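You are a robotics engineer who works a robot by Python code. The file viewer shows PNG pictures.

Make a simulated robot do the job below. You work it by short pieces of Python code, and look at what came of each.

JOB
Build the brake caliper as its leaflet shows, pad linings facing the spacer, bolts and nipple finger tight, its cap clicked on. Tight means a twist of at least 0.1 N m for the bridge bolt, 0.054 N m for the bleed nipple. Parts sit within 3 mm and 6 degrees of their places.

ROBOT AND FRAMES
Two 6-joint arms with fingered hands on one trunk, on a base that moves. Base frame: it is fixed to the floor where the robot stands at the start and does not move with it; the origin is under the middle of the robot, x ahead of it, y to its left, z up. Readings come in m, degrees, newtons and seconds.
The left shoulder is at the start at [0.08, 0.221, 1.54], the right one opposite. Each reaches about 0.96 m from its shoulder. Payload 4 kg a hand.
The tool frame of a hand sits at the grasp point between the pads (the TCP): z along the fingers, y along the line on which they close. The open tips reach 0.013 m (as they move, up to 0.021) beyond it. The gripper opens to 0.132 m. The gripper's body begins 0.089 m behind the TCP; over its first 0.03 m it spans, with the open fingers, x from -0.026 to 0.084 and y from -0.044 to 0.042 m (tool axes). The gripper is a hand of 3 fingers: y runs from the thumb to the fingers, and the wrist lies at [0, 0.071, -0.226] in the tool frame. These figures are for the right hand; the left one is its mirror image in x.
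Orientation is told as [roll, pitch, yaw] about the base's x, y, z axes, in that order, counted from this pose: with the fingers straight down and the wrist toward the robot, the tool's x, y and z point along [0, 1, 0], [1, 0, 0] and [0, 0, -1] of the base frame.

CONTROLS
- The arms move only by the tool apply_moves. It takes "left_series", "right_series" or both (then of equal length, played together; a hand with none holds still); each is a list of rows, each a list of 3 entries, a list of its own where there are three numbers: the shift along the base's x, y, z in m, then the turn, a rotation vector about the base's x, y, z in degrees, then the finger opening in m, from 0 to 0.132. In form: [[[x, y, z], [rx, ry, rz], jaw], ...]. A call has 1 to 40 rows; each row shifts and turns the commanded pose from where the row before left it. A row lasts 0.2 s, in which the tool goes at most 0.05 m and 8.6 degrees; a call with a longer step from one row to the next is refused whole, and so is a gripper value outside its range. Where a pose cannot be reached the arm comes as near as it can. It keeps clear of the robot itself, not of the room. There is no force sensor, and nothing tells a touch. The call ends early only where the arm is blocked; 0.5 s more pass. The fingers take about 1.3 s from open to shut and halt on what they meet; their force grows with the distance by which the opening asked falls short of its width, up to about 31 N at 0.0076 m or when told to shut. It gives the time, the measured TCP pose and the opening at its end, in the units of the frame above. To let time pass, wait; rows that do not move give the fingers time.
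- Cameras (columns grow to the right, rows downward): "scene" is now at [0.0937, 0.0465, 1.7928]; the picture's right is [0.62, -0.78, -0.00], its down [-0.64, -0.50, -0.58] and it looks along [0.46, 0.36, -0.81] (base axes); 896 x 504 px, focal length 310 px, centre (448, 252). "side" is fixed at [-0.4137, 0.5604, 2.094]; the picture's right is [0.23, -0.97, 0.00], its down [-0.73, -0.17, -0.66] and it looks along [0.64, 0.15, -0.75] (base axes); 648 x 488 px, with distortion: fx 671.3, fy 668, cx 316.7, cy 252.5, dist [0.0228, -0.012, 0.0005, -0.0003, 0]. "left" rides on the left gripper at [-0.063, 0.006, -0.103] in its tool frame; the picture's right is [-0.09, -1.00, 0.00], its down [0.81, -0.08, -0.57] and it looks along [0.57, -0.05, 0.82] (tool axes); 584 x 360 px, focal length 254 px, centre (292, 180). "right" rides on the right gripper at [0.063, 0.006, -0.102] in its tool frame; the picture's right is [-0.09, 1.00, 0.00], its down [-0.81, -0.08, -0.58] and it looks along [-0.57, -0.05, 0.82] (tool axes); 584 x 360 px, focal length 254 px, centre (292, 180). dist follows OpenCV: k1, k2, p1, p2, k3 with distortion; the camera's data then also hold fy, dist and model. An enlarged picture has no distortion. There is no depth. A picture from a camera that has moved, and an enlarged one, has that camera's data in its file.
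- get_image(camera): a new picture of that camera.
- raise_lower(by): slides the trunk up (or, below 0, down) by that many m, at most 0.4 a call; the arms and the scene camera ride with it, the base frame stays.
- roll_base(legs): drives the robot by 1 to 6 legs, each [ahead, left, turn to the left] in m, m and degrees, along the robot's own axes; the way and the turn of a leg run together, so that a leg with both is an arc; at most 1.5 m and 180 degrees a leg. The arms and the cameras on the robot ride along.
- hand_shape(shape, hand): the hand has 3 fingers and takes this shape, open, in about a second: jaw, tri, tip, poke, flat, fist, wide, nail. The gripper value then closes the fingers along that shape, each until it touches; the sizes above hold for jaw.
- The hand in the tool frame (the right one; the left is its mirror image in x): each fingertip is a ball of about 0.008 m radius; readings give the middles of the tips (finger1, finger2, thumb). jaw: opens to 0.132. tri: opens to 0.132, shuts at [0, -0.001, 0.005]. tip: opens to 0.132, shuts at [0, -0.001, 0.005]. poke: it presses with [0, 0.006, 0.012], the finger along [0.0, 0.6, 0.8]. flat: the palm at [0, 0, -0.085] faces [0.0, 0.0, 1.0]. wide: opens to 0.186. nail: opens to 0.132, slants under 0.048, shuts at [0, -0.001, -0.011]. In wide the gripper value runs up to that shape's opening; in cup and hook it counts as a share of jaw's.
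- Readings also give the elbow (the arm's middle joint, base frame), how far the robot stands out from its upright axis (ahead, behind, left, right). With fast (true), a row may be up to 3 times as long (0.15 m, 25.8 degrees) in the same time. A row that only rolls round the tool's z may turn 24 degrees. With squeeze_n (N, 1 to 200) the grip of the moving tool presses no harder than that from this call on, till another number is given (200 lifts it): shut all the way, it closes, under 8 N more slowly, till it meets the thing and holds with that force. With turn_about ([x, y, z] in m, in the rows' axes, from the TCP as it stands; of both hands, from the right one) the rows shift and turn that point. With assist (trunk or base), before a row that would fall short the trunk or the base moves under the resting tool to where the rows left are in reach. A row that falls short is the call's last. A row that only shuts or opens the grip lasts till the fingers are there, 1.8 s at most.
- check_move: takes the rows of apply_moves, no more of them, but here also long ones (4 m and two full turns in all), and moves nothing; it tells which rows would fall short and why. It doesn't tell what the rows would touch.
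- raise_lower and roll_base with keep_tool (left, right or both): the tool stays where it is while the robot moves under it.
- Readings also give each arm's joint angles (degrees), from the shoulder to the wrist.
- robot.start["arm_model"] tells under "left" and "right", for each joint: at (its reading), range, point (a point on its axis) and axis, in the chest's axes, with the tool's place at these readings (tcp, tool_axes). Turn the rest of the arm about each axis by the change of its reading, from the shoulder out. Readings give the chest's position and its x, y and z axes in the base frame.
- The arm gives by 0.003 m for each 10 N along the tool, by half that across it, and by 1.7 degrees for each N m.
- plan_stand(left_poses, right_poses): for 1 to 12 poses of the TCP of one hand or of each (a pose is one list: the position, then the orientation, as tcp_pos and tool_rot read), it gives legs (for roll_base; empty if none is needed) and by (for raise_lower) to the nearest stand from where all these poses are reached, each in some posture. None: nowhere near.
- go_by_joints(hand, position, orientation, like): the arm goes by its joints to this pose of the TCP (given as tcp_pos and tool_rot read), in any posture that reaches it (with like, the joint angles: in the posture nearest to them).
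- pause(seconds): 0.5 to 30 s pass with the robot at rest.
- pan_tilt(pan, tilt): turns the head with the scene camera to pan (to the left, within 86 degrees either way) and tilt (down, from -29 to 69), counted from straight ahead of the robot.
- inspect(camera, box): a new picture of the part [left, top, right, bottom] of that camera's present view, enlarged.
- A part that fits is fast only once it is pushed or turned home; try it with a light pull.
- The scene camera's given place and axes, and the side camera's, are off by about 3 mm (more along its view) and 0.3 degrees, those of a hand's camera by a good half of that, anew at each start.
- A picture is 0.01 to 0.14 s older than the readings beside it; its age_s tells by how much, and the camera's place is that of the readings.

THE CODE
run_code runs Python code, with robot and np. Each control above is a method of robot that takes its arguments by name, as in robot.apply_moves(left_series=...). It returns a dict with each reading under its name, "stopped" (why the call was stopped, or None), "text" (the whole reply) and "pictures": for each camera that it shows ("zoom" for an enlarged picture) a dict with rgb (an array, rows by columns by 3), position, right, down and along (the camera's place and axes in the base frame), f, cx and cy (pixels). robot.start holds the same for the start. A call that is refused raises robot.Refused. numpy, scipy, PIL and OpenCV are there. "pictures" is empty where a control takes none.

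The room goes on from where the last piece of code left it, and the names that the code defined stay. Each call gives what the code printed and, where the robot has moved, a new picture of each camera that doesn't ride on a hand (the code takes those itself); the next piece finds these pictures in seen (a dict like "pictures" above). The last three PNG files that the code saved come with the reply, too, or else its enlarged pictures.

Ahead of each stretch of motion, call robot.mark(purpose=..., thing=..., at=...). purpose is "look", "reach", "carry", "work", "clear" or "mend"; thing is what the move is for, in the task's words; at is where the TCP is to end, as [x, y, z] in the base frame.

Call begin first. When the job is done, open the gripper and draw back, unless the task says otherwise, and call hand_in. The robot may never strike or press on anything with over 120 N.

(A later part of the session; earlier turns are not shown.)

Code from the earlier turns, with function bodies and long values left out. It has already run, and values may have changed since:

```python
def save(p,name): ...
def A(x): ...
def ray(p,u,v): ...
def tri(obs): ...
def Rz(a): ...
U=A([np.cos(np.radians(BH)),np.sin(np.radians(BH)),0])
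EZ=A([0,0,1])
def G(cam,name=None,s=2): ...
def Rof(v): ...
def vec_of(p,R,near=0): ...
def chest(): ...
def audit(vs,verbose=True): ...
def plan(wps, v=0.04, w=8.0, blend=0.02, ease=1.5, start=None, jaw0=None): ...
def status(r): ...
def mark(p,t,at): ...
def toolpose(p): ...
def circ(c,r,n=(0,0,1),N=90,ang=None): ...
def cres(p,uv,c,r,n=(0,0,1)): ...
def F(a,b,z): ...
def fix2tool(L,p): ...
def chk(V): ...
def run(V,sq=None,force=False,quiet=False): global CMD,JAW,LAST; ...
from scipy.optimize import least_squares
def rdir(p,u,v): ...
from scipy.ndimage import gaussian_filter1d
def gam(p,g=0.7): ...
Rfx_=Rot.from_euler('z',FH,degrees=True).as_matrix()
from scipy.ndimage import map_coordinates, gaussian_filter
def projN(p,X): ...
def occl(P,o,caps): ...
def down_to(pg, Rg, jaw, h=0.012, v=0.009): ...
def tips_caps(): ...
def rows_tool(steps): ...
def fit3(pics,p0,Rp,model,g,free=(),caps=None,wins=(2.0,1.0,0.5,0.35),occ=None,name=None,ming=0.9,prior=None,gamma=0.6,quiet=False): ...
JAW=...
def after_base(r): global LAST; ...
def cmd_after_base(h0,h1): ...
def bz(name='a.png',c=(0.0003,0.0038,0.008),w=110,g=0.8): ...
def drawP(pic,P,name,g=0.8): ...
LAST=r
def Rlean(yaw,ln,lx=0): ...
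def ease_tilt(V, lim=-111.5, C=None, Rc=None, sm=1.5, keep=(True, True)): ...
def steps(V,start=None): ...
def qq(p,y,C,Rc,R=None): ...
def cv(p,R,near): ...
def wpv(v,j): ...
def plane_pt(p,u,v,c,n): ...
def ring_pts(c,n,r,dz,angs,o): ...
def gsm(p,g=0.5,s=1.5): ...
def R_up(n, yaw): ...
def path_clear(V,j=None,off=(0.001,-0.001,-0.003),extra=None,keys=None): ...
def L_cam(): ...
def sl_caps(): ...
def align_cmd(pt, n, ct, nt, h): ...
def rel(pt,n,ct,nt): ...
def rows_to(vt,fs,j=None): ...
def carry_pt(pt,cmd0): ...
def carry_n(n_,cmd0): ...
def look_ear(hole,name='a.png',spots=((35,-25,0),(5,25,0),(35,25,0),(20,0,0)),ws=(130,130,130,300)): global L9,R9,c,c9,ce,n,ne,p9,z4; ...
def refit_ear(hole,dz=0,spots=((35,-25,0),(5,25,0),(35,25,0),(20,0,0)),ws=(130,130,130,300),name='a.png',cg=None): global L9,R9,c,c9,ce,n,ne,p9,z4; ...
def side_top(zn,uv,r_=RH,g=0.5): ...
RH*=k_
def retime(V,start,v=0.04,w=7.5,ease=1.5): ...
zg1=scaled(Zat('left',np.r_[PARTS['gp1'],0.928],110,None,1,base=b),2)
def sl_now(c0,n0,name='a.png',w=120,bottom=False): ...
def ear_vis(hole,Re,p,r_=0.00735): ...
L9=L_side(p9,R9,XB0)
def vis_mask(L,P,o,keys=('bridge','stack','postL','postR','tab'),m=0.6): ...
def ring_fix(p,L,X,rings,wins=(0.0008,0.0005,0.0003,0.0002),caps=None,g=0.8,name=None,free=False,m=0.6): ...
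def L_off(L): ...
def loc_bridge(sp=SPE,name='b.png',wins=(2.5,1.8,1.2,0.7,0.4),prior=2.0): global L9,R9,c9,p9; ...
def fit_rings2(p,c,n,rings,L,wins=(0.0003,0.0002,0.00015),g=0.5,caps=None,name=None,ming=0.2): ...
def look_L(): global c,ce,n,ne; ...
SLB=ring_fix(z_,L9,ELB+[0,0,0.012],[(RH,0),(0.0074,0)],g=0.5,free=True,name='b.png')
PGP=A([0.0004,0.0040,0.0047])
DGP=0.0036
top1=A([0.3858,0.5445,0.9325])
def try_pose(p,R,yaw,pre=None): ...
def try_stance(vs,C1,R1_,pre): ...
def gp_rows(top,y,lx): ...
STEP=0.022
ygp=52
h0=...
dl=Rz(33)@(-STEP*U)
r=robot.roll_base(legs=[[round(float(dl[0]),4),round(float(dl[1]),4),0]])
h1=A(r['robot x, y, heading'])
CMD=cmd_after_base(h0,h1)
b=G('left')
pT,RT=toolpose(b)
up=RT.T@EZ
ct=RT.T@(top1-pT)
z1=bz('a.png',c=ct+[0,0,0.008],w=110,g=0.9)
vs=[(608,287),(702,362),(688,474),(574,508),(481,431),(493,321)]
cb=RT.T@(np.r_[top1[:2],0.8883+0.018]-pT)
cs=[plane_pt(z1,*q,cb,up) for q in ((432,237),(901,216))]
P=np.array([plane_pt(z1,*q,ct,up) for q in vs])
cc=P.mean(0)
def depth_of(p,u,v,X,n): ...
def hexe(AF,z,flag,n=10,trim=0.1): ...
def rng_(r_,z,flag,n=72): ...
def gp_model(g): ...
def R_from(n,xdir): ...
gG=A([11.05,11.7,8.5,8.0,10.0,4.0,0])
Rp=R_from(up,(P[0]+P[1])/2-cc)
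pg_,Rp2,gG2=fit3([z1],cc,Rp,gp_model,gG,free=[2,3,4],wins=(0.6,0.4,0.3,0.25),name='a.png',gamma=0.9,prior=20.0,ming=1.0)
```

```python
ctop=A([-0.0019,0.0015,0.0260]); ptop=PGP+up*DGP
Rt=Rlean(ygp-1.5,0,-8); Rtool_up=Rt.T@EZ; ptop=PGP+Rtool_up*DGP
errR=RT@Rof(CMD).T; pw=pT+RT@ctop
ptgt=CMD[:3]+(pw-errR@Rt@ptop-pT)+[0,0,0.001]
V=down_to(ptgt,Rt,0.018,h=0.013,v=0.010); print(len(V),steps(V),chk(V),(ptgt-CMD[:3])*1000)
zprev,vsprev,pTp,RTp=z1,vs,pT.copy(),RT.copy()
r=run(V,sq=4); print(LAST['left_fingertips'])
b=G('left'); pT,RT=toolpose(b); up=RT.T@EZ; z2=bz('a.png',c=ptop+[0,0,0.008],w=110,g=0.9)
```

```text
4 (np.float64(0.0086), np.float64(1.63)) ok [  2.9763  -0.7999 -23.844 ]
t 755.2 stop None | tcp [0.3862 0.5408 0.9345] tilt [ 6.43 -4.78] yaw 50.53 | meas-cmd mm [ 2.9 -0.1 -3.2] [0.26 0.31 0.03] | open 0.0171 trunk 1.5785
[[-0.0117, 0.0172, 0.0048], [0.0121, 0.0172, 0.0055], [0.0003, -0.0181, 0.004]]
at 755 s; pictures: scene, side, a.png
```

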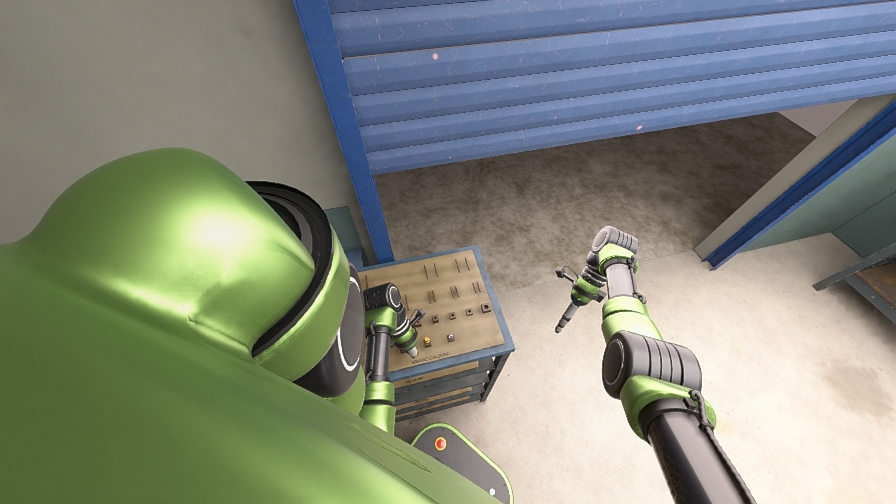

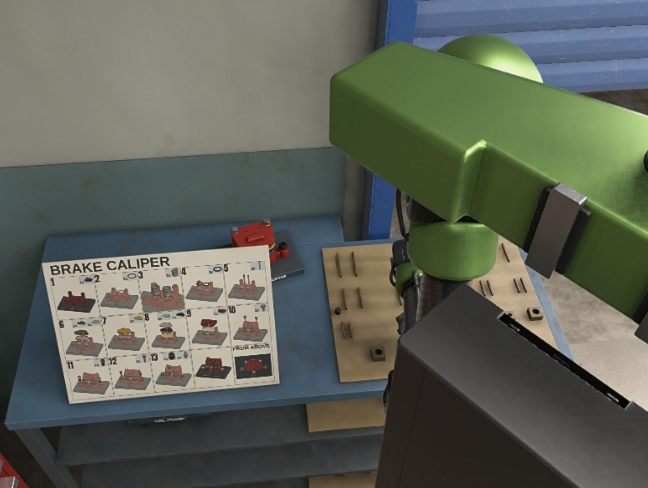

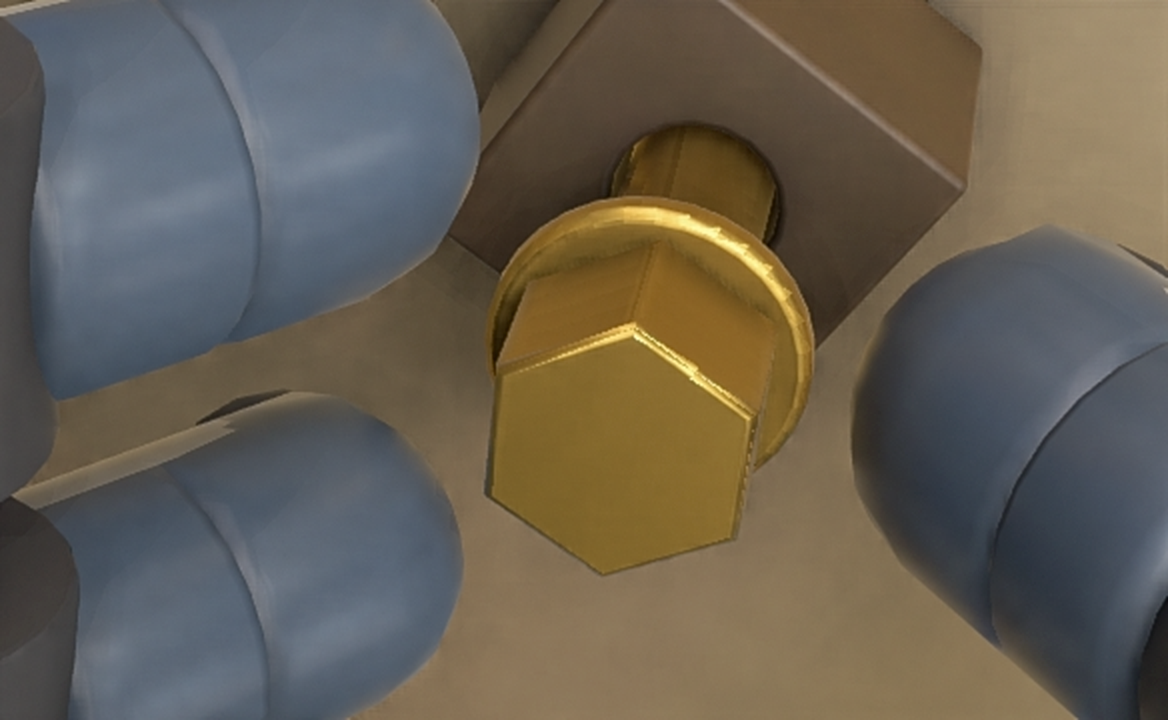

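```python
def hex_on(p,vs,c_,n_):
    P=np.array([plane_pt(p,*q,c_,n_) for q in vs]); cc=P.mean(0); return cc,np.linalg.norm(P-cc,axis=1).mean(),P
vs2=[(633,336),(748,419),(732,537),(604,572),(491,492),(502,377)]
for zw in (0.930,0.931,0.932,0.933,0.934):
    a1,R1_,_=hex_on(zprev,vsprev,RTp.T@(np.r_[top1[:2],zw]-pTp),RTp.T@EZ); a2,R2_,_=hex_on(z2,vs2,RT.T@(np.r_[top1[:2],zw]-pT),up)
    print(zw,round(R1_*1000,3),round(R2_*1000,3),((pTp+RTp@a1-pT-RT@a2)*1000).round(2),(a2*1000).round(2))
print('want',(ptop*1000).round(2))
```

```text
0.93 6.475 6.54 [ 0.01 -0.29  0.  ] [2.29 2.64 3.58]
0.931 6.426 6.478 [-0.13 -0.19  0.  ] [1.67 2.67 2.57]
0.932 6.376 6.416 [-0.27 -0.09  0.  ] [1.05 2.7  1.56]
0.933 6.327 6.354 [-0.41  0.01  0.  ] [0.43 2.73 0.56]
0.934 6.278 6.292 [-0.55  0.11 -0.  ] [-0.19  2.76 -0.45]
want [0.4  4.5  1.14]
at 755 s; pictures: none, as the robot has not moved
```

```python
V=rows_tool([(0.4,-1.1,0.3,0.013),(0.6,-1.7,0.5,0.007),(0.6,-1.7,0.5,0.001)])
r=run(V,sq=4); print(LAST['left_fingertips'])
z3=bz('a.png',c=ptop+[0,0,0.008],w=110,g=0.9)
```

```text
t 756.5 stop None | tcp [0.3848 0.5404 0.9325] tilt [ 6.43 -4.78] yaw 50.53 | meas-cmd mm [ 2.9  0.4 -4.4] [0.26 0.31 0.03] | open 0.0076 trunk 1.5785
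[[-0.0114, 0.0108, 0.004], [0.0122, 0.0096, 0.0053], [0.0004, -0.0102, 0.0033]]
at 757 s; pictures: scene, side, a.png
```

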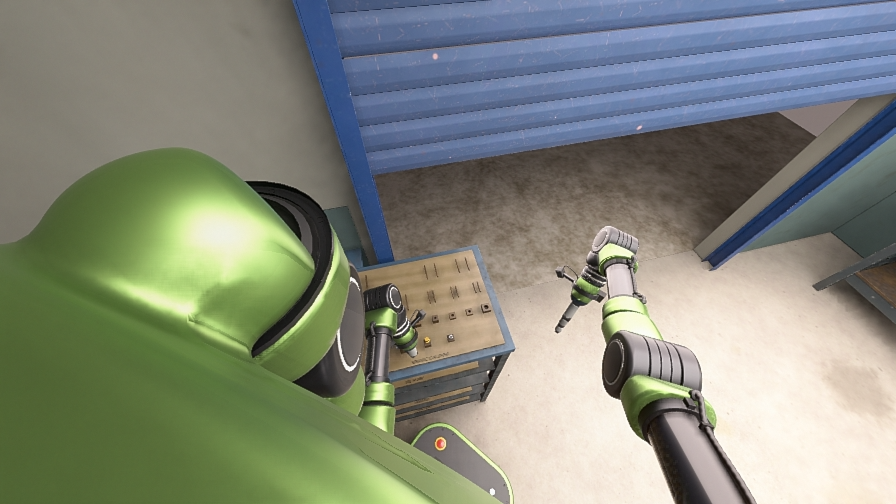

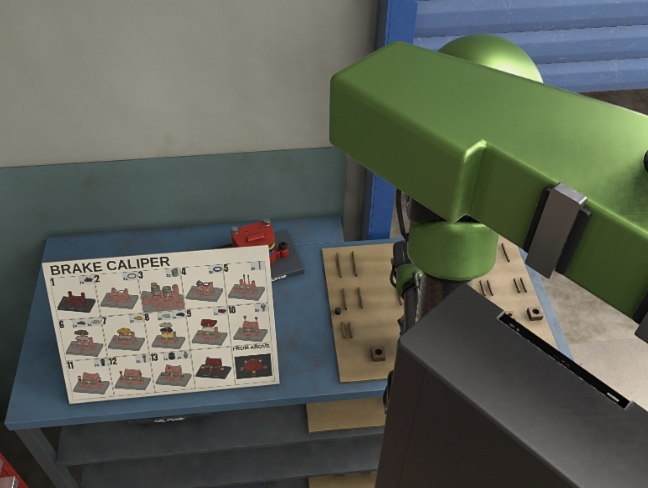

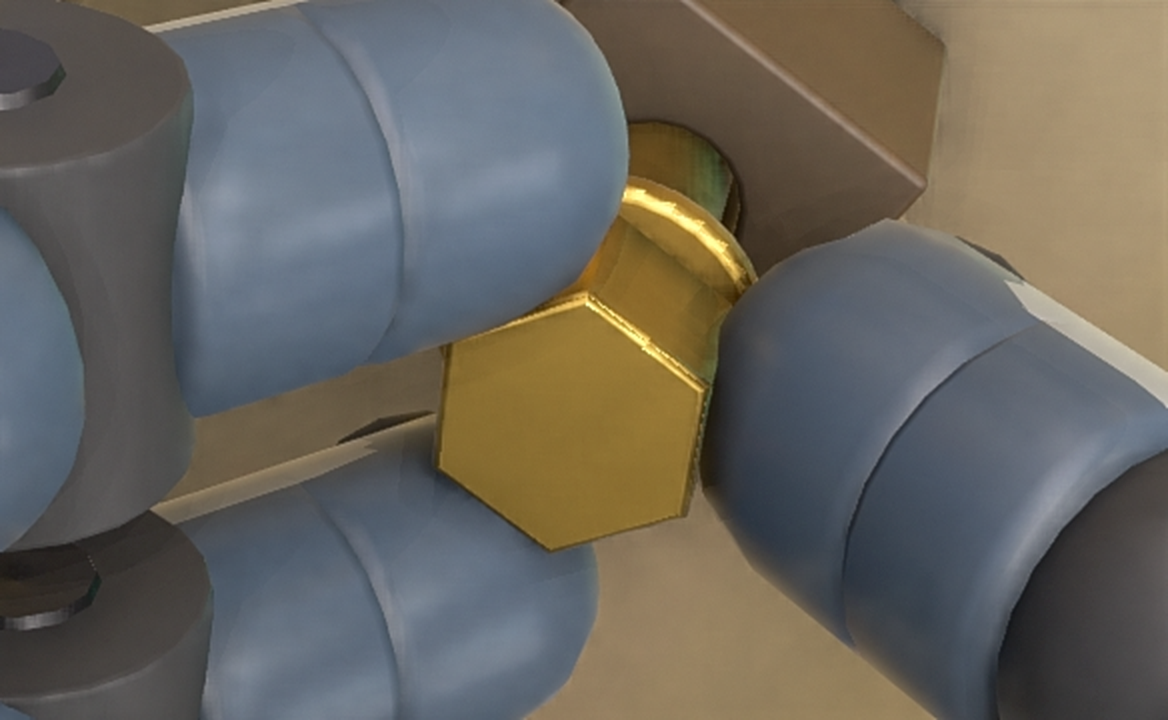

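```python
vs3=[(588,304),(700,392),(683,514),(553,548),(440,466),(449,346)]
RHX=0.00639
def hex_top(p,vs,c_,n_):
    cc,R_,P=hex_on(p,vs,c_,n_); o=A(p['position']); return o+(cc-o)*RHX/R_
c=hex_top(z3,vs3,ptop,up); n=up.copy(); print(c*1000); LP=0.0445
yL=71; Re=R_up(n,yL); bot=c-n*LP; OFFW=A([0.0015,-0.001,-0.003])
ve=cv(F(*SLB)+[0,0,0.003]-Re@bot-OFFW,Re,yL); print(ve,qq(ve[:3]+OFFW,0,*chest(),Re))
vm=ve.copy(); vm[:3]+=[0,0,0.022]; vm[:3]+=Rfx_@A([0,0.002,0])
c0=CMD.copy(); V0=np.array([np.r_[c0[:3]+[0,0,z_],c0[3:],JAW] for z_ in (0.003,0.010,0.020)])
V1=plan([(c0[0]+0.008,c0[1]+0.008,0.975,54,JAW,*c0[3:5]),(0.50,0.78,1.03,68,JAW,*c0[3:5]),(0.528,0.92,1.04,yL,JAW,*ve[3:5]),(vm[0]-0.001,vm[1]+0.002,1.037,yL,JAW,*ve[3:5]),wpv(vm,JAW)],v=0.03,w=5,blend=0.02,ease=2.5,start=V0[-1,:6])
V1e,s_=ease_tilt(V1,lim=-113); V=np.vstack([V0,retime(V1e,V0[-1],v=0.03,w=5,ease=2.0)]); print(len(V),s_,steps(V),audit(V),chk(V))
def pin_caps(): return [('pin',c*1000,(c-n*(LP-0.004))*1000,4.2)]
print(path_clear(V,5,extra=pin_caps()))
```

```text
[-1.5076  5.0613 -0.6642]
[ 0.5118  0.9798  0.986   7.7316 -2.3914 71.    ] (43, -111, 64)
24 [ 2.5  5.   7.5 10.  12.5 14.5 16.  17.5 19.  20.  21.  21.5 22.  22.  21.5 21.  20.  17.5 13.2  9. ] (np.float64(0.0288), np.float64(4.29)) {'joint': (0.405, 2), 'elbow': (63.644, 23), 'leaf': (0.03, 16), 'camleaf': (0.138, 16), 'post': (0.141, 14), 'wall': (0.104, 23)} ok
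[(99,), (99,), (99,), (85.3, 'pin', 'bridge'), (59.0, 'pin', 'bridge'), (36.6, 'pin', 'bridge'), (24.4, 'pin', 'bridge'), (23.3, 'pin', 'bridge'), (22.5, 'pin', 'bridge'), (23.3, 'pin', 'bridge'), (20.6, 'pin', 'bridge'), (19.4, 'pin', 'bridge'), (19.0, 'pin', 'bridge')]
at 757 s; pictures: scene, side
```

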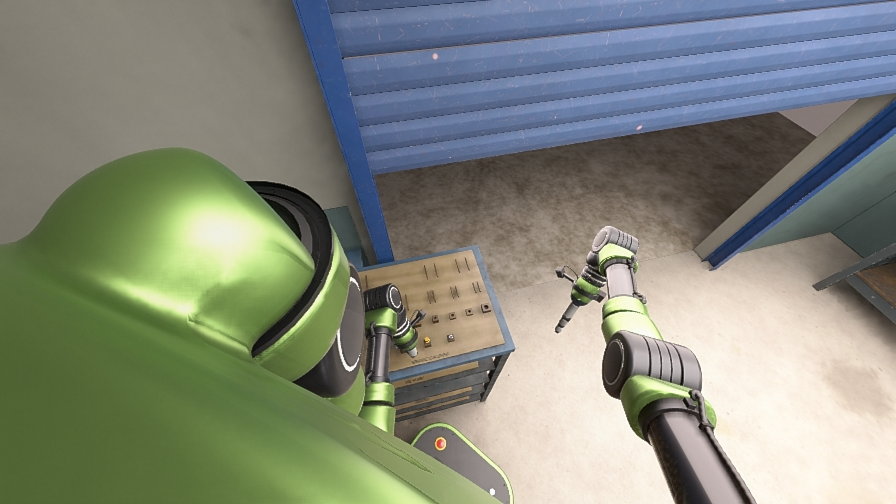

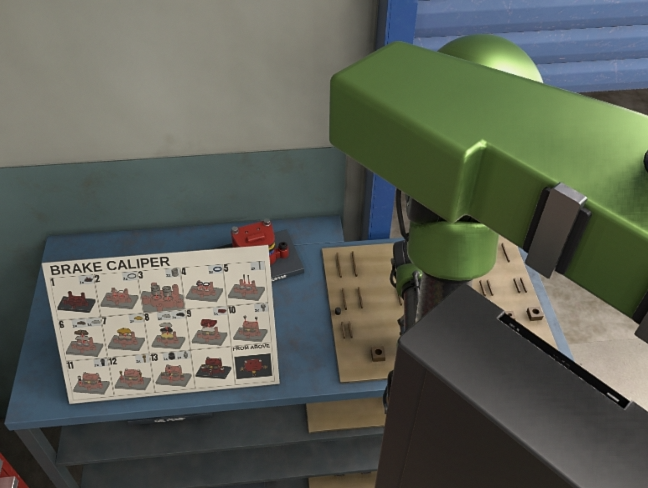

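```python
def turn_about_pt(v,pt,dyaw,dz):
    R=Rof(v); X=v[:3]+R@pt; R2=Rz(dyaw)@R; return vec_of(X-R2@pt+[0,0,dz],R2,v[5]+dyaw)
V0=np.array([np.r_[turn_about_pt(c0,c,dy,z_),JAW] for z_,dy in ((0.003,0.5),(0.010,2),(0.020,4.5))])
V1=plan([(c0[0]+0.008,c0[1]+0.008,0.975,58,JAW,*c0[3:5]),(0.50,0.78,1.03,68,JAW,*c0[3:5]),(0.528,0.92,1.04,yL,JAW,*ve[3:5]),(vm[0]-0.001,vm[1]+0.002,1.037,yL,JAW,*ve[3:5]),wpv(vm,JAW)],v=0.03,w=5,blend=0.02,ease=2.5,start=V0[-1,:6])
V1e,s_=ease_tilt(V1,lim=-113); V=np.vstack([V0,retime(V1e,V0[-1],v=0.03,w=5,ease=2.0)]); print(len(V),steps(V),audit(V),chk(V),min(path_clear(V,5,extra=pin_caps())))
mark('carry','guide pin',ve[:3]-[0,0,0.035]); r=run(V,sq=4); print(LAST['left_fingertips'])
z4=bz('a.png',c=c-n*0.018,w=140,g=0.8); G('left','b.png')
```

```text
24 (np.float64(0.0285), np.float64(4.29)) {'joint': (1.164, 23), 'elbow': (63.644, 23), 'leaf': (0.03, 16), 'camleaf': (0.138, 16), 'post': (0.141, 14), 'wall': (0.104, 23)} ok (19.0, 'pin', 'bridge')
t 761.9 stop None | tcp [0.5137 0.9813 1.0042] tilt [15.37 -7.6 ] yaw 71.16 | meas-cmd mm [ 3.  -0.2 -3.8] [0.42 0.17 0.37] | open 0.0041 trunk 1.578
[[-0.0124, 0.009, 0.0031], [0.0123, 0.0089, 0.005], [0.0004, -0.0103, 0.0038]]
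at 762 s; pictures: scene, side, a.png, b.png
```

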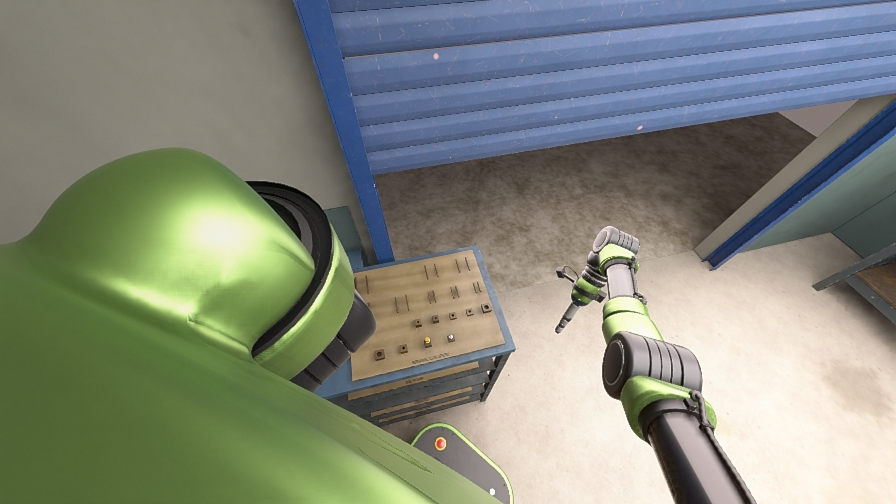

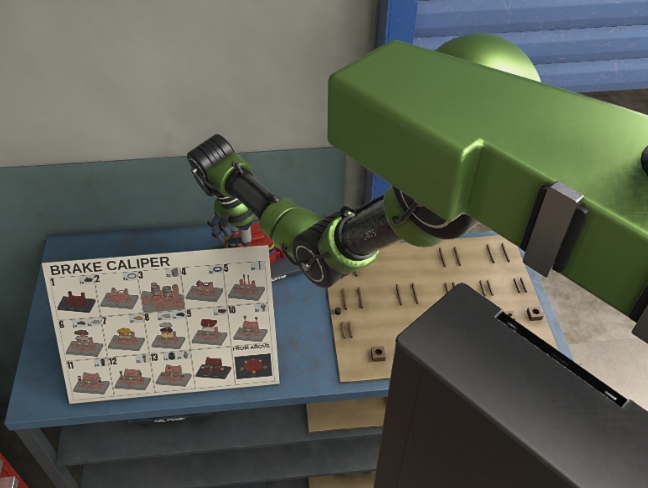

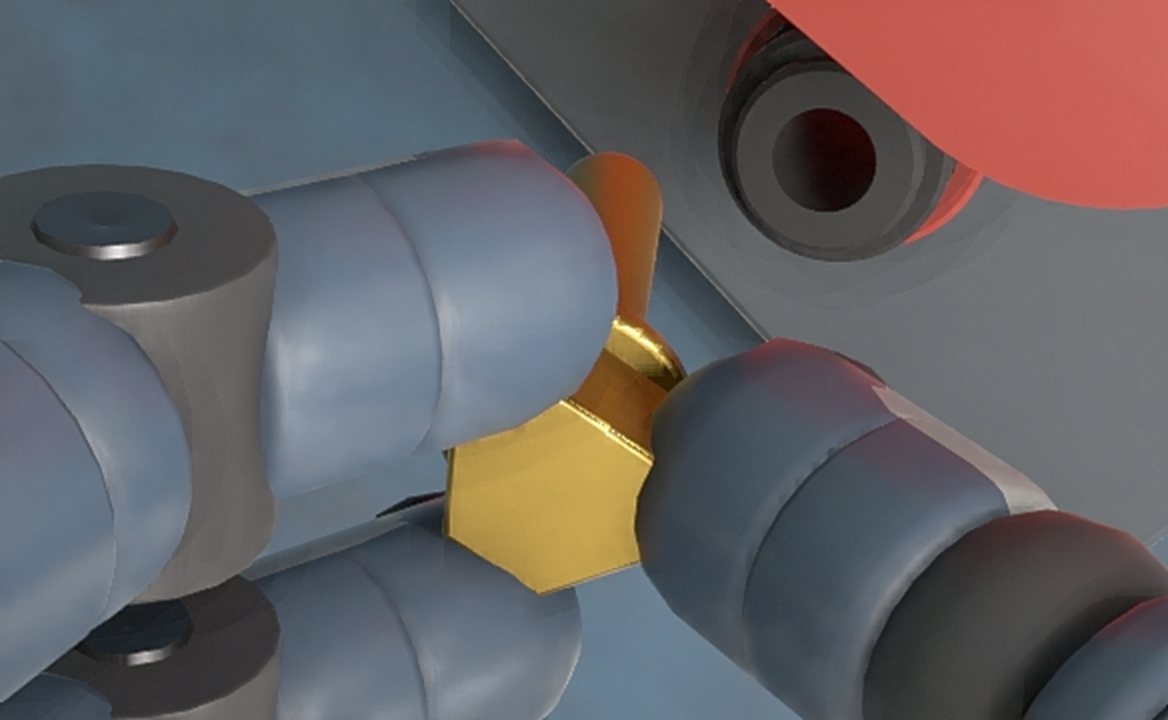

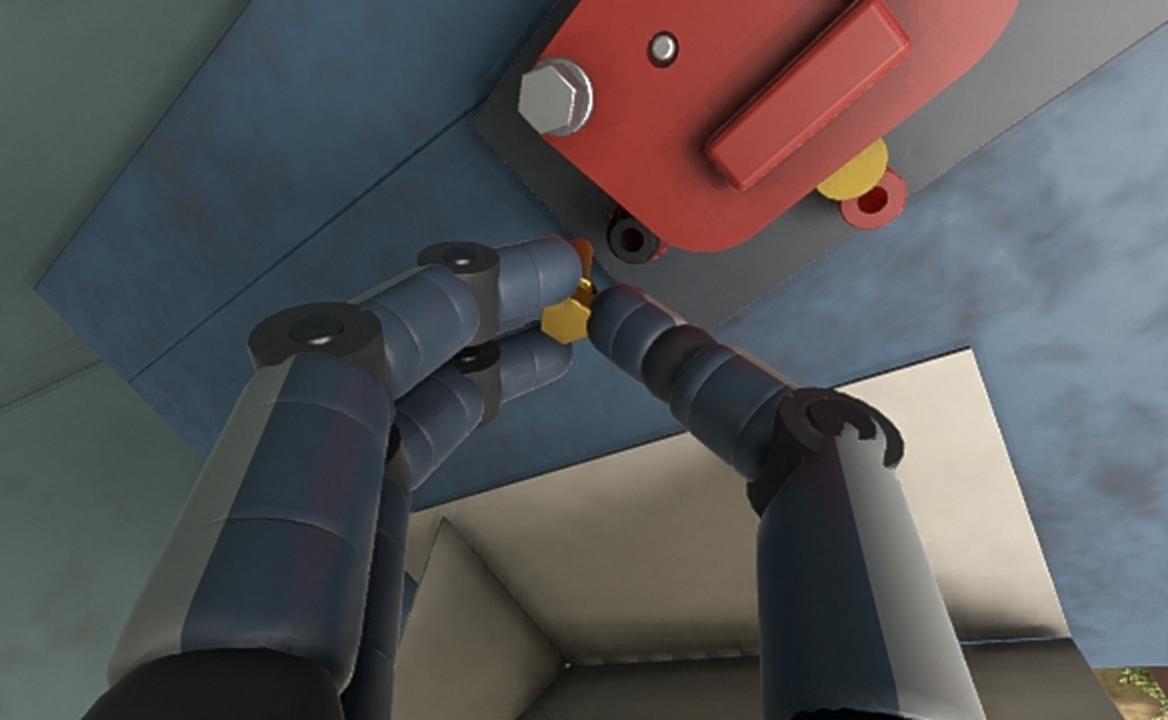

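```python
def fit_pin(p,top_v,bot_uv,c0,n0,side_uv=(),LPin=None,name='a.png',spin0=30,wz=0.0,rs=0.004,rb=0.004):
    LPin=LP if LPin is None else LPin; o=A(p['position'])
    def un(x): n_=A([x[3],x[4],-1.]); n_/=np.linalg.norm(n_); return x[:3],n_,R_from(n_,[np.cos(x[5]),np.sin(x[5]),0])
    def res(x):
        c_,n_,R=un(x); Vx=np.array([c_+R@A([np.cos(a),np.sin(a),0])*RHX for a in np.radians(30+60*np.arange(6))]); out=[]
        for q in top_v:
            X=plane_pt(p,*q,c_,n_); d=X-Vx[np.linalg.norm(Vx-X,axis=1).argmin()]; out+=[d@R[:,0]*1e3,d@R[:,1]*1e3]
        if len(bot_uv): out+=list(cres(p,A(bot_uv),c_-n_*(LPin-0.0004),rb,n_)*1e3)
        for q in side_uv:
            d=rdir(p,*q); m=np.cross(d,n_); out.append((abs((o-c_)@m)/np.linalg.norm(m)-rs)*1e3)
        out.append((x[2]-c0[2])*1e3*wz); return A(out)
    s=least_squares(res,np.r_[c0,-n0[0]/n0[2],-n0[1]/n0[2],np.radians(spin0)],loss='soft_l1',f_scale=0.08,x_scale=[1e-3]*3+[0.03]*3); c_,n_,R=un(s.x)
    print('pin top',(c_*1000).round(2),'deg',np.degrees(n_[:2]).round(2),'bottom',((c_-n_*LPin)*1000).round(2),'rms',np.sqrt(np.mean(s.fun**2)).round(3),'spin',round(np.degrees(s.x[5]),1))
    if name:
        M_=np.vstack([hexe(RHX*1000*np.sqrt(3),0,0),rng_(8,-10,0,60),rng_(rb*1000,-LPin*1000+0.4,0,50)]); drawP(p,c_+M_[:,:3]@R.T/1000,name,0.8)
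    return c_,n_
tv_=[(566,403),(649,463),(540,590),(450,534),(455,453)]; bu=[(575,165),(590,156),(612,152),(640,161),(658,185),(662,210)]
c,n=fit_pin(z4,tv_,bu,c,n,side_uv=[(659,240),(648,310)])
z4b=bz(None,c=c-n*0.018,w=98); save(gam(z4b,0.8),'c.png')
loc_bridge(name=None,wins=(3,2,1.2,0.7,0.4)); ne=L9['R'].T@EZ
z_=bz(None,c=fix2tool(L9,SLB),w=98); SLB2=ring_fix(z_,L9,SLB,[(RH,0),(0.0074,0)],g=0.5,free=True); ce=fix2tool(L9,SLB2); rel(c-n*LP,n,ce,ne)
```

```text
pin top [0.46 4.41 3.55] deg [-0.04  4.29] bottom [ 0.49  1.08 47.92] rms 0.238 spin 30.9
part at [-49.49 -42.44  19.36] a [-0.6116  0.7544  0.2383] up [-0.0364  0.2741 -0.961 ] n 171 inl 149 med 0.046 g [18.8  24.15  1.88  9.97  4.45  3.53 12.  ]
tool [ -2.76  61.81  73.64   8.14 -13.83  38.02] dfix [ 0.24  2.16 -0.32]
ring [-1.32 62.33  8.  ] dr -0.02 inl 220 222
height 19.86 lateral [-0.7  12.23  3.52] tilt diff [  2.  -11.4]
at 762 s; pictures: a.png, c.png
```

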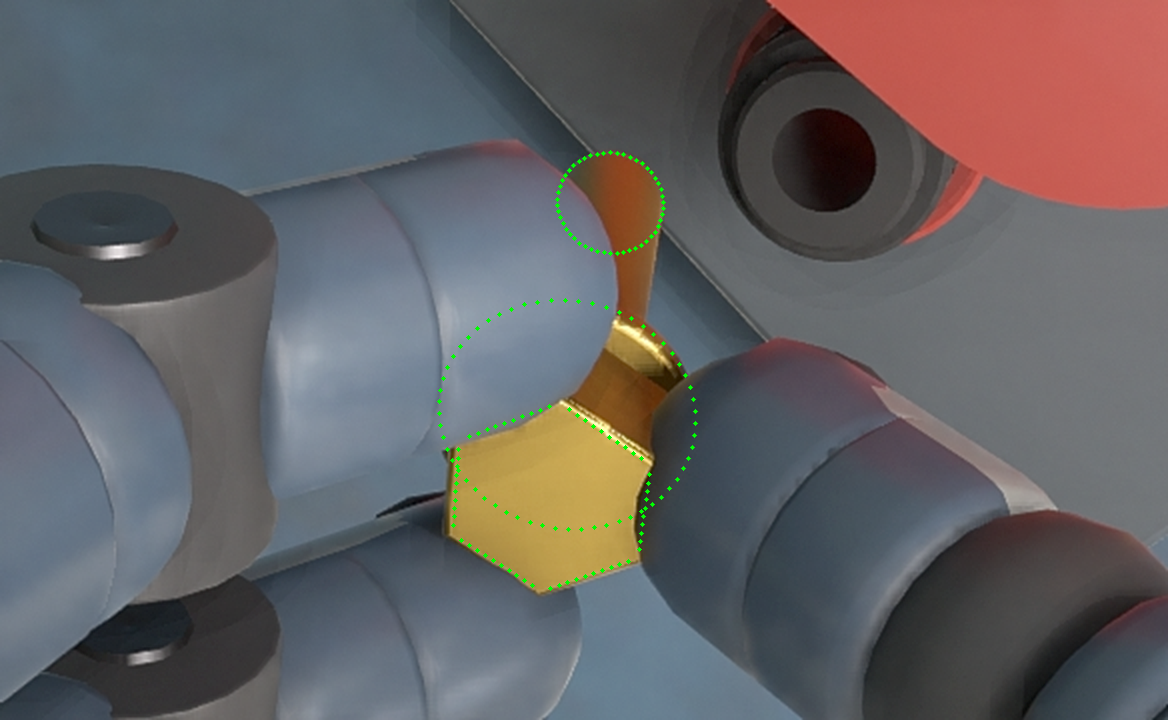

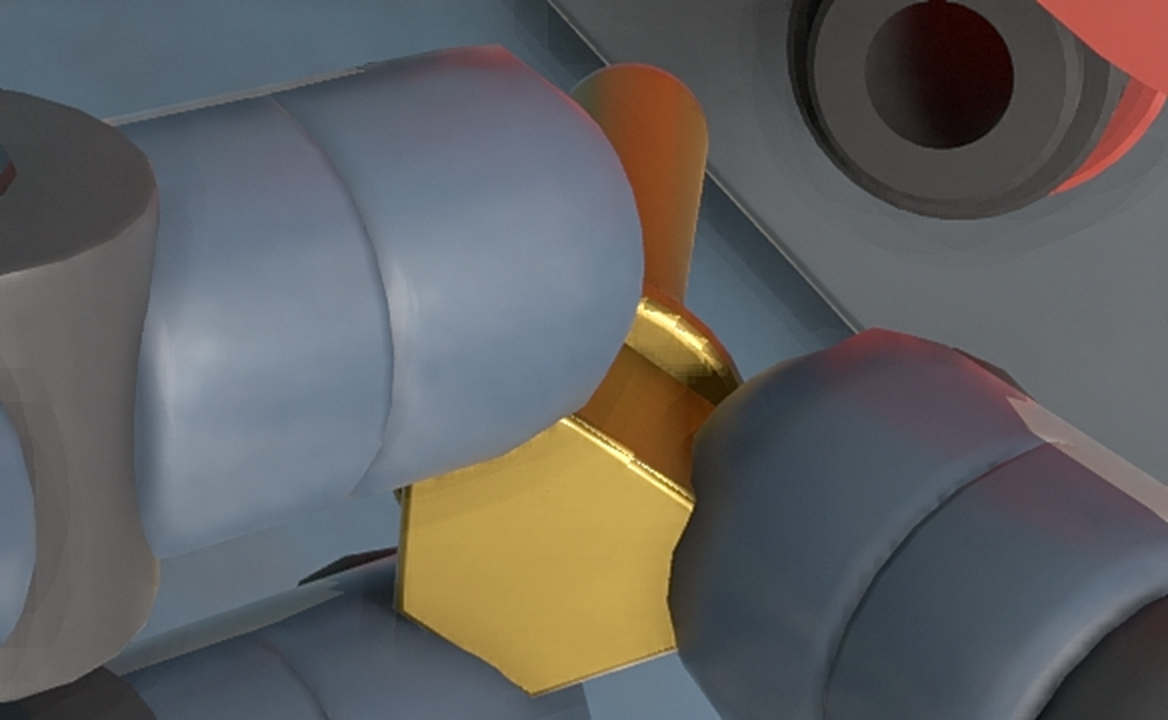

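```python
tv_=[(569,421),(691,505),(533,691),(404,607),(410,487)]; bu=[(575,89),(600,71),(633,63),(670,72),(697,100),(708,140)]; su=[(704,175),(695,240),(686,298)]
for n_try in (up,):
    for LPi in (0.040,0.042,0.0445,0.047):
        cA,nA=fit_pin(z4b,tv_,bu,c,n,side_uv=su,LPin=LPi,name=None)
cA,nA=fit_pin(z4b,tv_,[],c,n,name='a.png')
P=np.array([plane_pt(z4b,*q,cA,nA) for q in tv_]); print(np.linalg.norm(P-cA,axis=1)*1000)
print(LAST['time'],robot.get_image(camera='left')['text'][:300])
```

```text
pin top [-1.06  4.4   0.97] deg [1.84 4.21] bottom [-2.34  1.47 40.84] rms 0.197 spin 31.1
pin top [-0.64  4.41  1.7 ] deg [0.78 4.23] bottom [-1.21  1.31 43.58] rms 0.192 spin 31.0
pin top [-0.2   4.4   2.46] deg [-0.4   4.21] bottom [ 0.11  1.13 46.84] rms 0.192 spin 31.0
pin top [0.15 4.38 3.06] deg [-1.45  4.16] bottom [ 1.34  0.97 49.92] rms 0.196 spin 31.0
pin top [0.38 4.37 3.42] deg [-0.1  -0.49] bottom [ 0.46  4.75 47.92] rms 0.212 spin 32.2
[6.3953 6.321  6.4636 6.3782 6.4171]
761.9 taken
at 762 s; pictures: a.png
```

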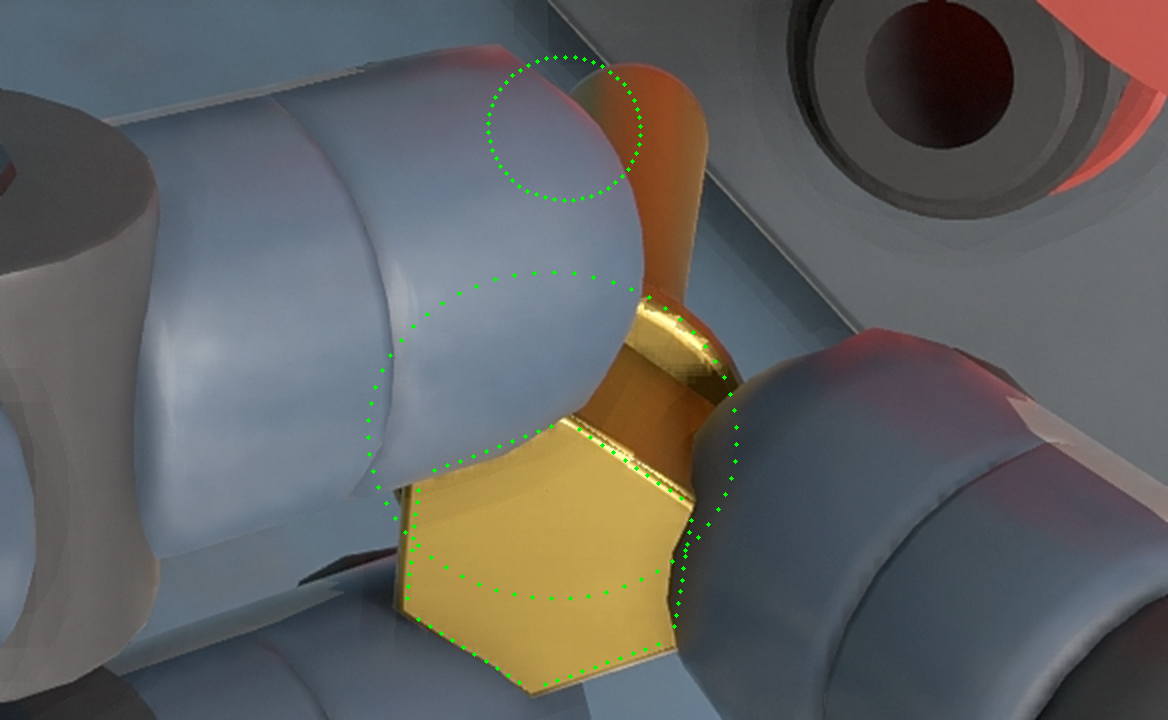

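```python
def gold(p):
    im=gaussian_filter(p['rgb'].astype(float),(1,1,0)); return (im[...,0]-im[...,2])/(im[...,0]+im[...,2]+20)
def sil_pts(p,c_,n_,R,parts,win=0.0005,caps=None):
    # outer silhouette points of a golden part: where the gold index falls outward
    Gd=gold(p); o=A(p['position']); out=[]; ts=np.linspace(-win,win,41)
    for lab,M_ in parts:
        P=c_+M_[:,:3]@R.T/1000; N=M_[:,3:5]@R[:,:2].T; view=(P-o)/np.linalg.norm(P-o,axis=1)[:,None]; cc=(N*view).sum(1)
        ok=np.where(M_[:,5]>0,cc>0.02,np.where(M_[:,5]<0,cc<-0.03,True))
        if caps is not None: ok&=~occl(P,o,caps)
        for i in np.where(ok)[0]:
            q=projN(p,P[i]+ts[:,None]*N[i])
            if q.min()<2 or q[:,0].max()>Gd.shape[1]-3 or q[:,1].max()>Gd.shape[0]-3: continue
            pr=map_coordinates(Gd,[q[:,1],q[:,0]],order=1); hi,lo=pr[:6].mean(),pr[-6:].mean()
            if hi-lo<0.15: continue
            k=np.where(pr>(hi+lo)/2)[0][-1]
            if k>=40: continue
            f=(pr[k]-(hi+lo)/2)/(pr[k]-pr[k+1]); out.append((lab,i,q[k]+(q[k+1]-q[k])*f))
    return out
tv_=[(533,691),(404,607)]
def fit_pin2(p,edge_uv,bot_uv,side_uv,c0,n0,LPin,AF=11.07,name='a.png',fl_uv=(),zfix=None):
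    o=A(p['position'])
    def un(x): n_=A([x[3],x[4],-1.]); n_/=np.linalg.norm(n_); return x[:3],n_,R_from(n_,[np.cos(x[5]),np.sin(x[5]),0])
    def res(x):
        c_,n_,R=un(x); out=[]
        for q in edge_uv:
            d=R.T@(plane_pt(p,*q,c_,n_)-c_)*1e3; out.append(max(d[0]*np.cos(a)+d[1]*np.sin(a) for a in np.radians(60*np.arange(6)))-AF/2)
        if len(bot_uv): out+=list(cres(p,A(bot_uv),c_-n_*(LPin-0.0004),0.004,n_)*1e3)
        if len(fl_uv): out+=list(cres(p,A(fl_uv),c_-n_*0.010,0.008,n_)*1e3*0.3)
        for q in side_uv:
            d=rdir(p,*q); m=np.cross(d,n_); out.append((abs((o-c_)@m)/np.linalg.norm(m)-0.004)*1e3)
        if zfix is not None: out.append((x[2]-zfix)*1e4)
        return A(out)
    s=least_squares(res,np.r_[c0,-n0[0]/n0[2],-n0[1]/n0[2],np.radians(30)],loss='soft_l1',f_scale=0.08,x_scale=[1e-3]*3+[0.03]*3); c_,n_,R=un(s.x)
    print('L',LPin,'pin top',(c_*1000).round(2),'deg',np.degrees(n_[:2]).round(2),'bottom',((c_-n_*LPin)*1000).round(2),'rms',np.sqrt(np.mean(s.fun**2)).round(3),'spin',round(np.degrees(s.x[5]),1))
    if name:
        M_=np.vstack([hexe(AF,0,0),hexe(11.7,-8.5,0),rng_(8,-10,0,60),rng_(4,-LPin*1000+0.4,0,50)]); drawP(p,c_+M_[:,:3]@R.T/1000,name,0.8)
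    return c_,n_
eu=[(409,500),(406,550),(404,600),(425,621),(480,656),(525,685),(545,687),(610,666),(668,647),(580,429),(630,464),(685,502)]
fu=[(660,288),(700,317),(725,347),(738,378)]
for LPi in (0.040,0.042,0.047,0.0445): cA,nA=fit_pin2(z4b,eu,bu,su,c,n,LPi,fl_uv=fu)
```

```text
L 0.04 pin top [-1.49  4.48  0.32] deg [1.55 4.29] bottom [-2.57  1.49 40.2 ] rms 0.081 spin 31.0
L 0.042 pin top [-1.15  4.49  0.93] deg [0.48 4.31] bottom [-1.51  1.33 42.81] rms 0.062 spin 31.0
L 0.047 pin top [-0.54  4.51  2.02] deg [-1.78  4.27] bottom [ 0.93  1.01 48.86] rms 0.061 spin 31.0
L 0.0445 pin top [-0.81  4.5   1.54] deg [-0.72  4.3 ] bottom [-0.25  1.16 45.91] rms 0.053 spin 31.0
at 762 s; pictures: a.png
```

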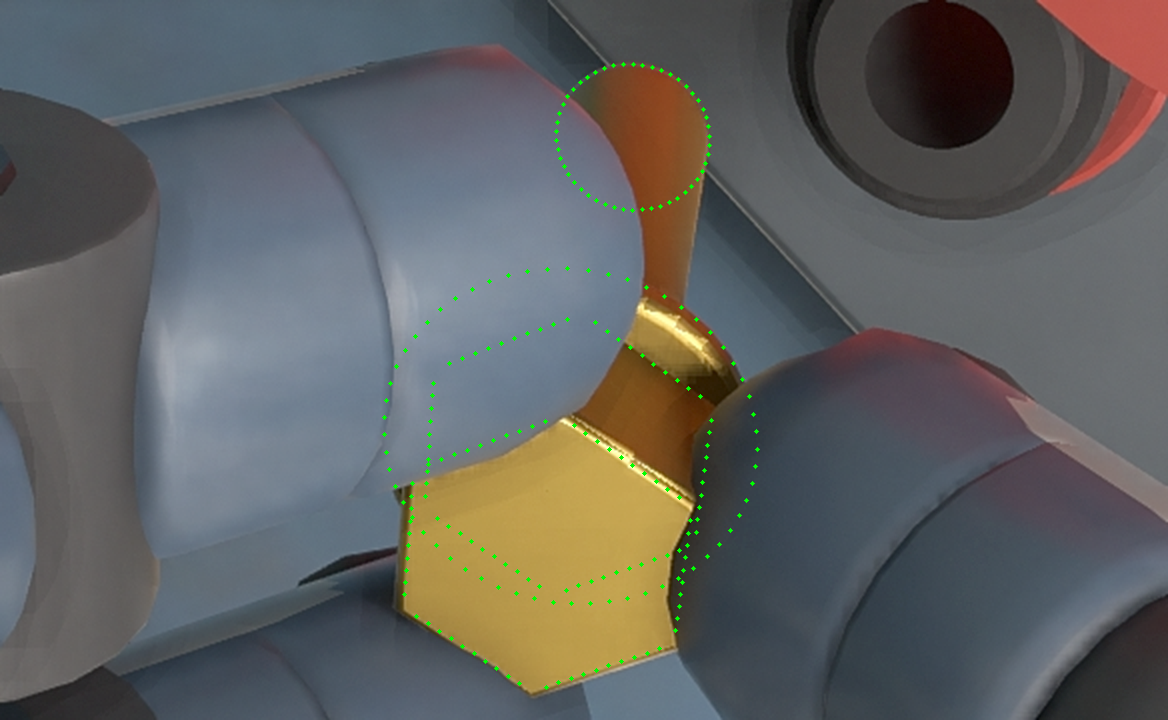

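```python
c,n=cA,nA; SLB=(SLB+SLB2*2)/3; ce=fix2tool(L9,SLB2); bot=c-n*LP
vt=align_cmd(bot,n,ce,ne,0.0025); fs=A([0.15,0.42,0.72,0.93,1]); V=rows_to(vt,list(zip(fs,fs))); print(steps(V),chk(V),[qq(v[:3]+OFFW,0,*chest(),Rof(v)) for v in V])
print(path_clear(V,3,off=L_off(L9),extra=pin_caps()))
if chk(V)=='ok':
    r=run(V,sq=4,force=True); print(LAST['left_fingertips']); z4b=bz('a.png',c=c-n*0.022,w=98)
    loc_bridge(name=None); ne=L9['R'].T@EZ; ce=fix2tool(L9,SLB2); rel(c-n*LP,n,ce,ne)
```

```text
(np.float64(0.0053), np.float64(3.48)) ok [(61, -114, 50), (55, -114, 55), (48, -114, 61), (43, -113, 67), (40, -113, 69)]
[(15.5, 't', 'bridge'), (12.1, 't', 'bridge'), (7.6, 'pin', 'slL'), (3.6, 'pin', 'slL'), (2.3, 'pin', 'slL')]
t 764.1 stop None | tcp [0.5135 0.9786 0.9886] tilt [ 4.68 -2.67] yaw 70.95 | meas-cmd mm [ 4.1 -0.2 -1.9] [ 0.16 -0.    0.17] | open 0.0041 trunk 1.578
[[-0.0124, 0.009, 0.0031], [0.0123, 0.0089, 0.005], [0.0004, -0.0103, 0.0038]]
part at [-49.86 -32.5    9.8 ] a [-0.6145  0.7852  0.0768] up [-0.0125  0.0876 -0.9961] n 160 inl 152 med 0.036 g [18.8  24.15  1.88  9.97  4.45  3.53 12.  ]
tool [-5.78 58.92 57.18  2.53 -4.4  37.95] dfix [0.43 2.35 1.18]
height 3.56 lateral [-0.77 -0.43 -0.03] tilt diff [ 0.  -0.7]
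at 764 s; pictures: scene, side, a.png
```

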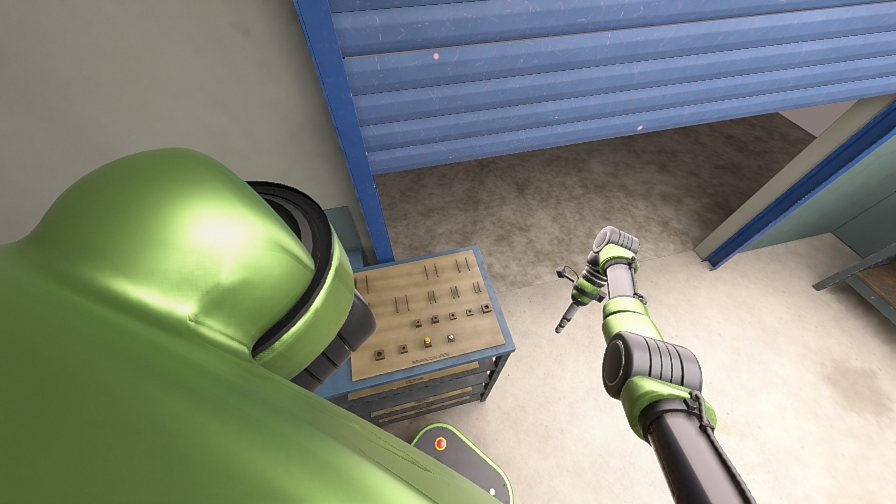

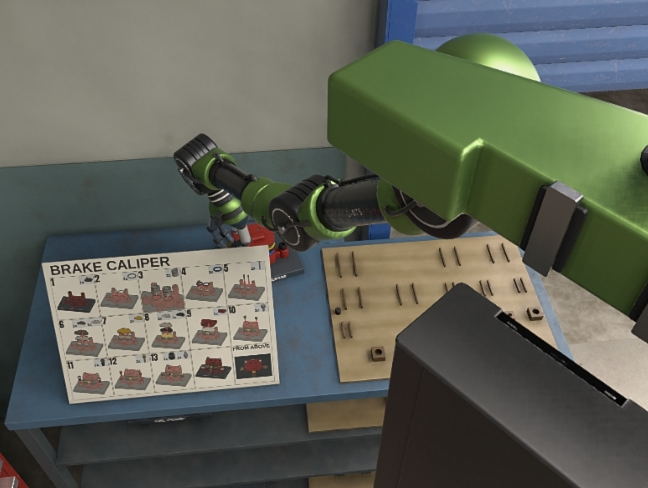

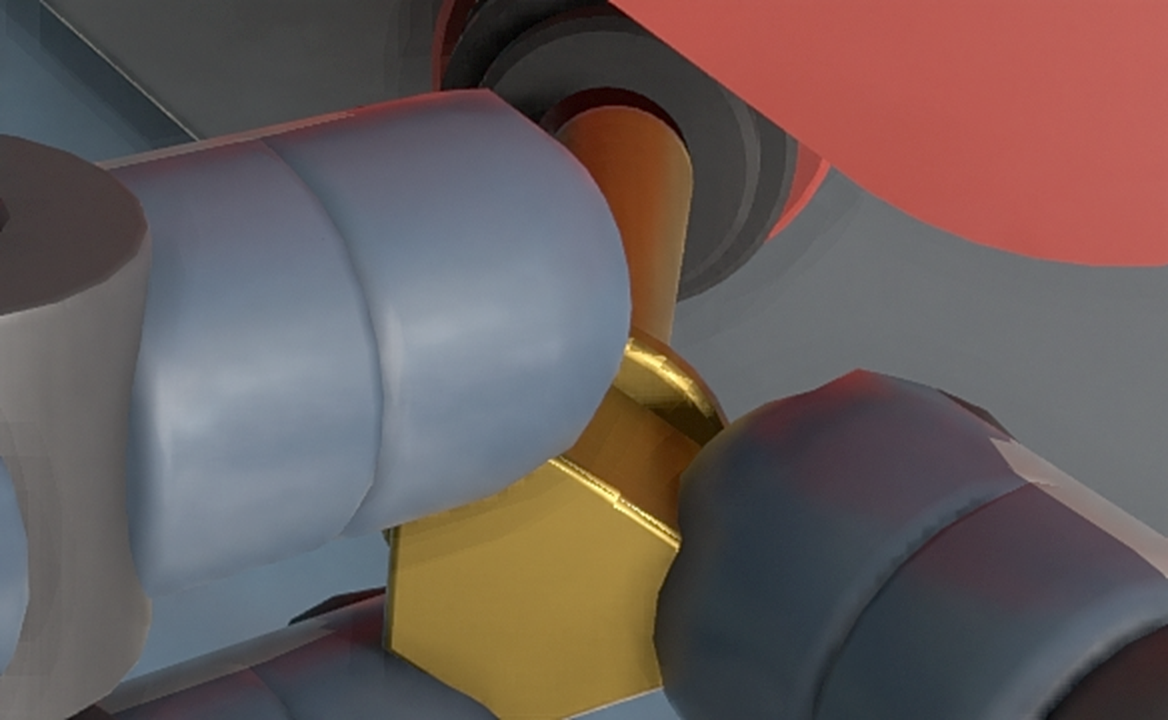

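```python
def pin_end(p,c,n,name=None,am=(-45,80)):
    Gd=gold(p); o=A(p['position']); b0=c-n*(LP-0.0004)
    for win in (0.0009,0.0005):
        P,N=ring_pts(b0,n,0.004,0,np.linspace(*am,40),o); ts=np.linspace(-win,win,41); uv=[]; im=gaussian_filter(p['rgb'].astype(float)[...,1],1.0)
        for X,nn in zip(P,N):
            q=projN(p,X+ts[:,None]*nn)
            if q.min()<2: continue
            pr=map_coordinates(im,[q[:,1],q[:,0]],order=1); gr=np.abs(gaussian_filter1d(np.gradient(pr),1.2)); k=gr.argmax()
            if 0<k<40 and gr[k]>0.3: uv.append(q[k])
        uv=A(uv); e1=np.cross([0,1.,0],n); e2=np.cross(n,e1)
        s=least_squares(lambda y:cres(p,uv,b0+y[0]*e1+y[1]*e2,0.004,n)*1e3,[0,0],loss='cauchy',f_scale=0.05,x_scale=1e-3); b0=b0+s.x[0]*e1+s.x[1]*e2
    print('pin end',((b0-n*0.0004)*1000).round(2),int((abs(s.fun)<0.08).sum()),len(uv)); return b0-n*0.0004,uv
zz=bz(None,c=c-n*LP,w=98); print(np.sign(projN(zz,ring_pts(c-n*LP,n,0.004,0,A([60.]),A(zz['position']))[0])[0,0]-584))
bot,uv=pin_end(zz,c,n)
Hf=ring_fix(zz,L9,SLB2,[(RH,0),(0.0074,0)],g=0.5,caps=tips_caps()+[(c*1000,(c-n*(LP-0.001))*1000,4.3)]); ce=fix2tool(L9,Hf); rel(bot,n,ce,ne)
drawP(zz,np.vstack([circ(bot+n*0.0004,0.004,n,40),circ(ce,RH,ne,60),circ(ce,0.0074,ne,60)]),'a.png',0.6)
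```

```text
-1.0
pin end [-0.39  1.35 45.93] 36 38
ring [-0.96 62.65  8.  ] dr -0.0 inl 65 73
height 3.56 lateral [-0.94 -0.72 -0.05] tilt diff [ 0.  -0.7]
at 764 s; pictures: a.png
```

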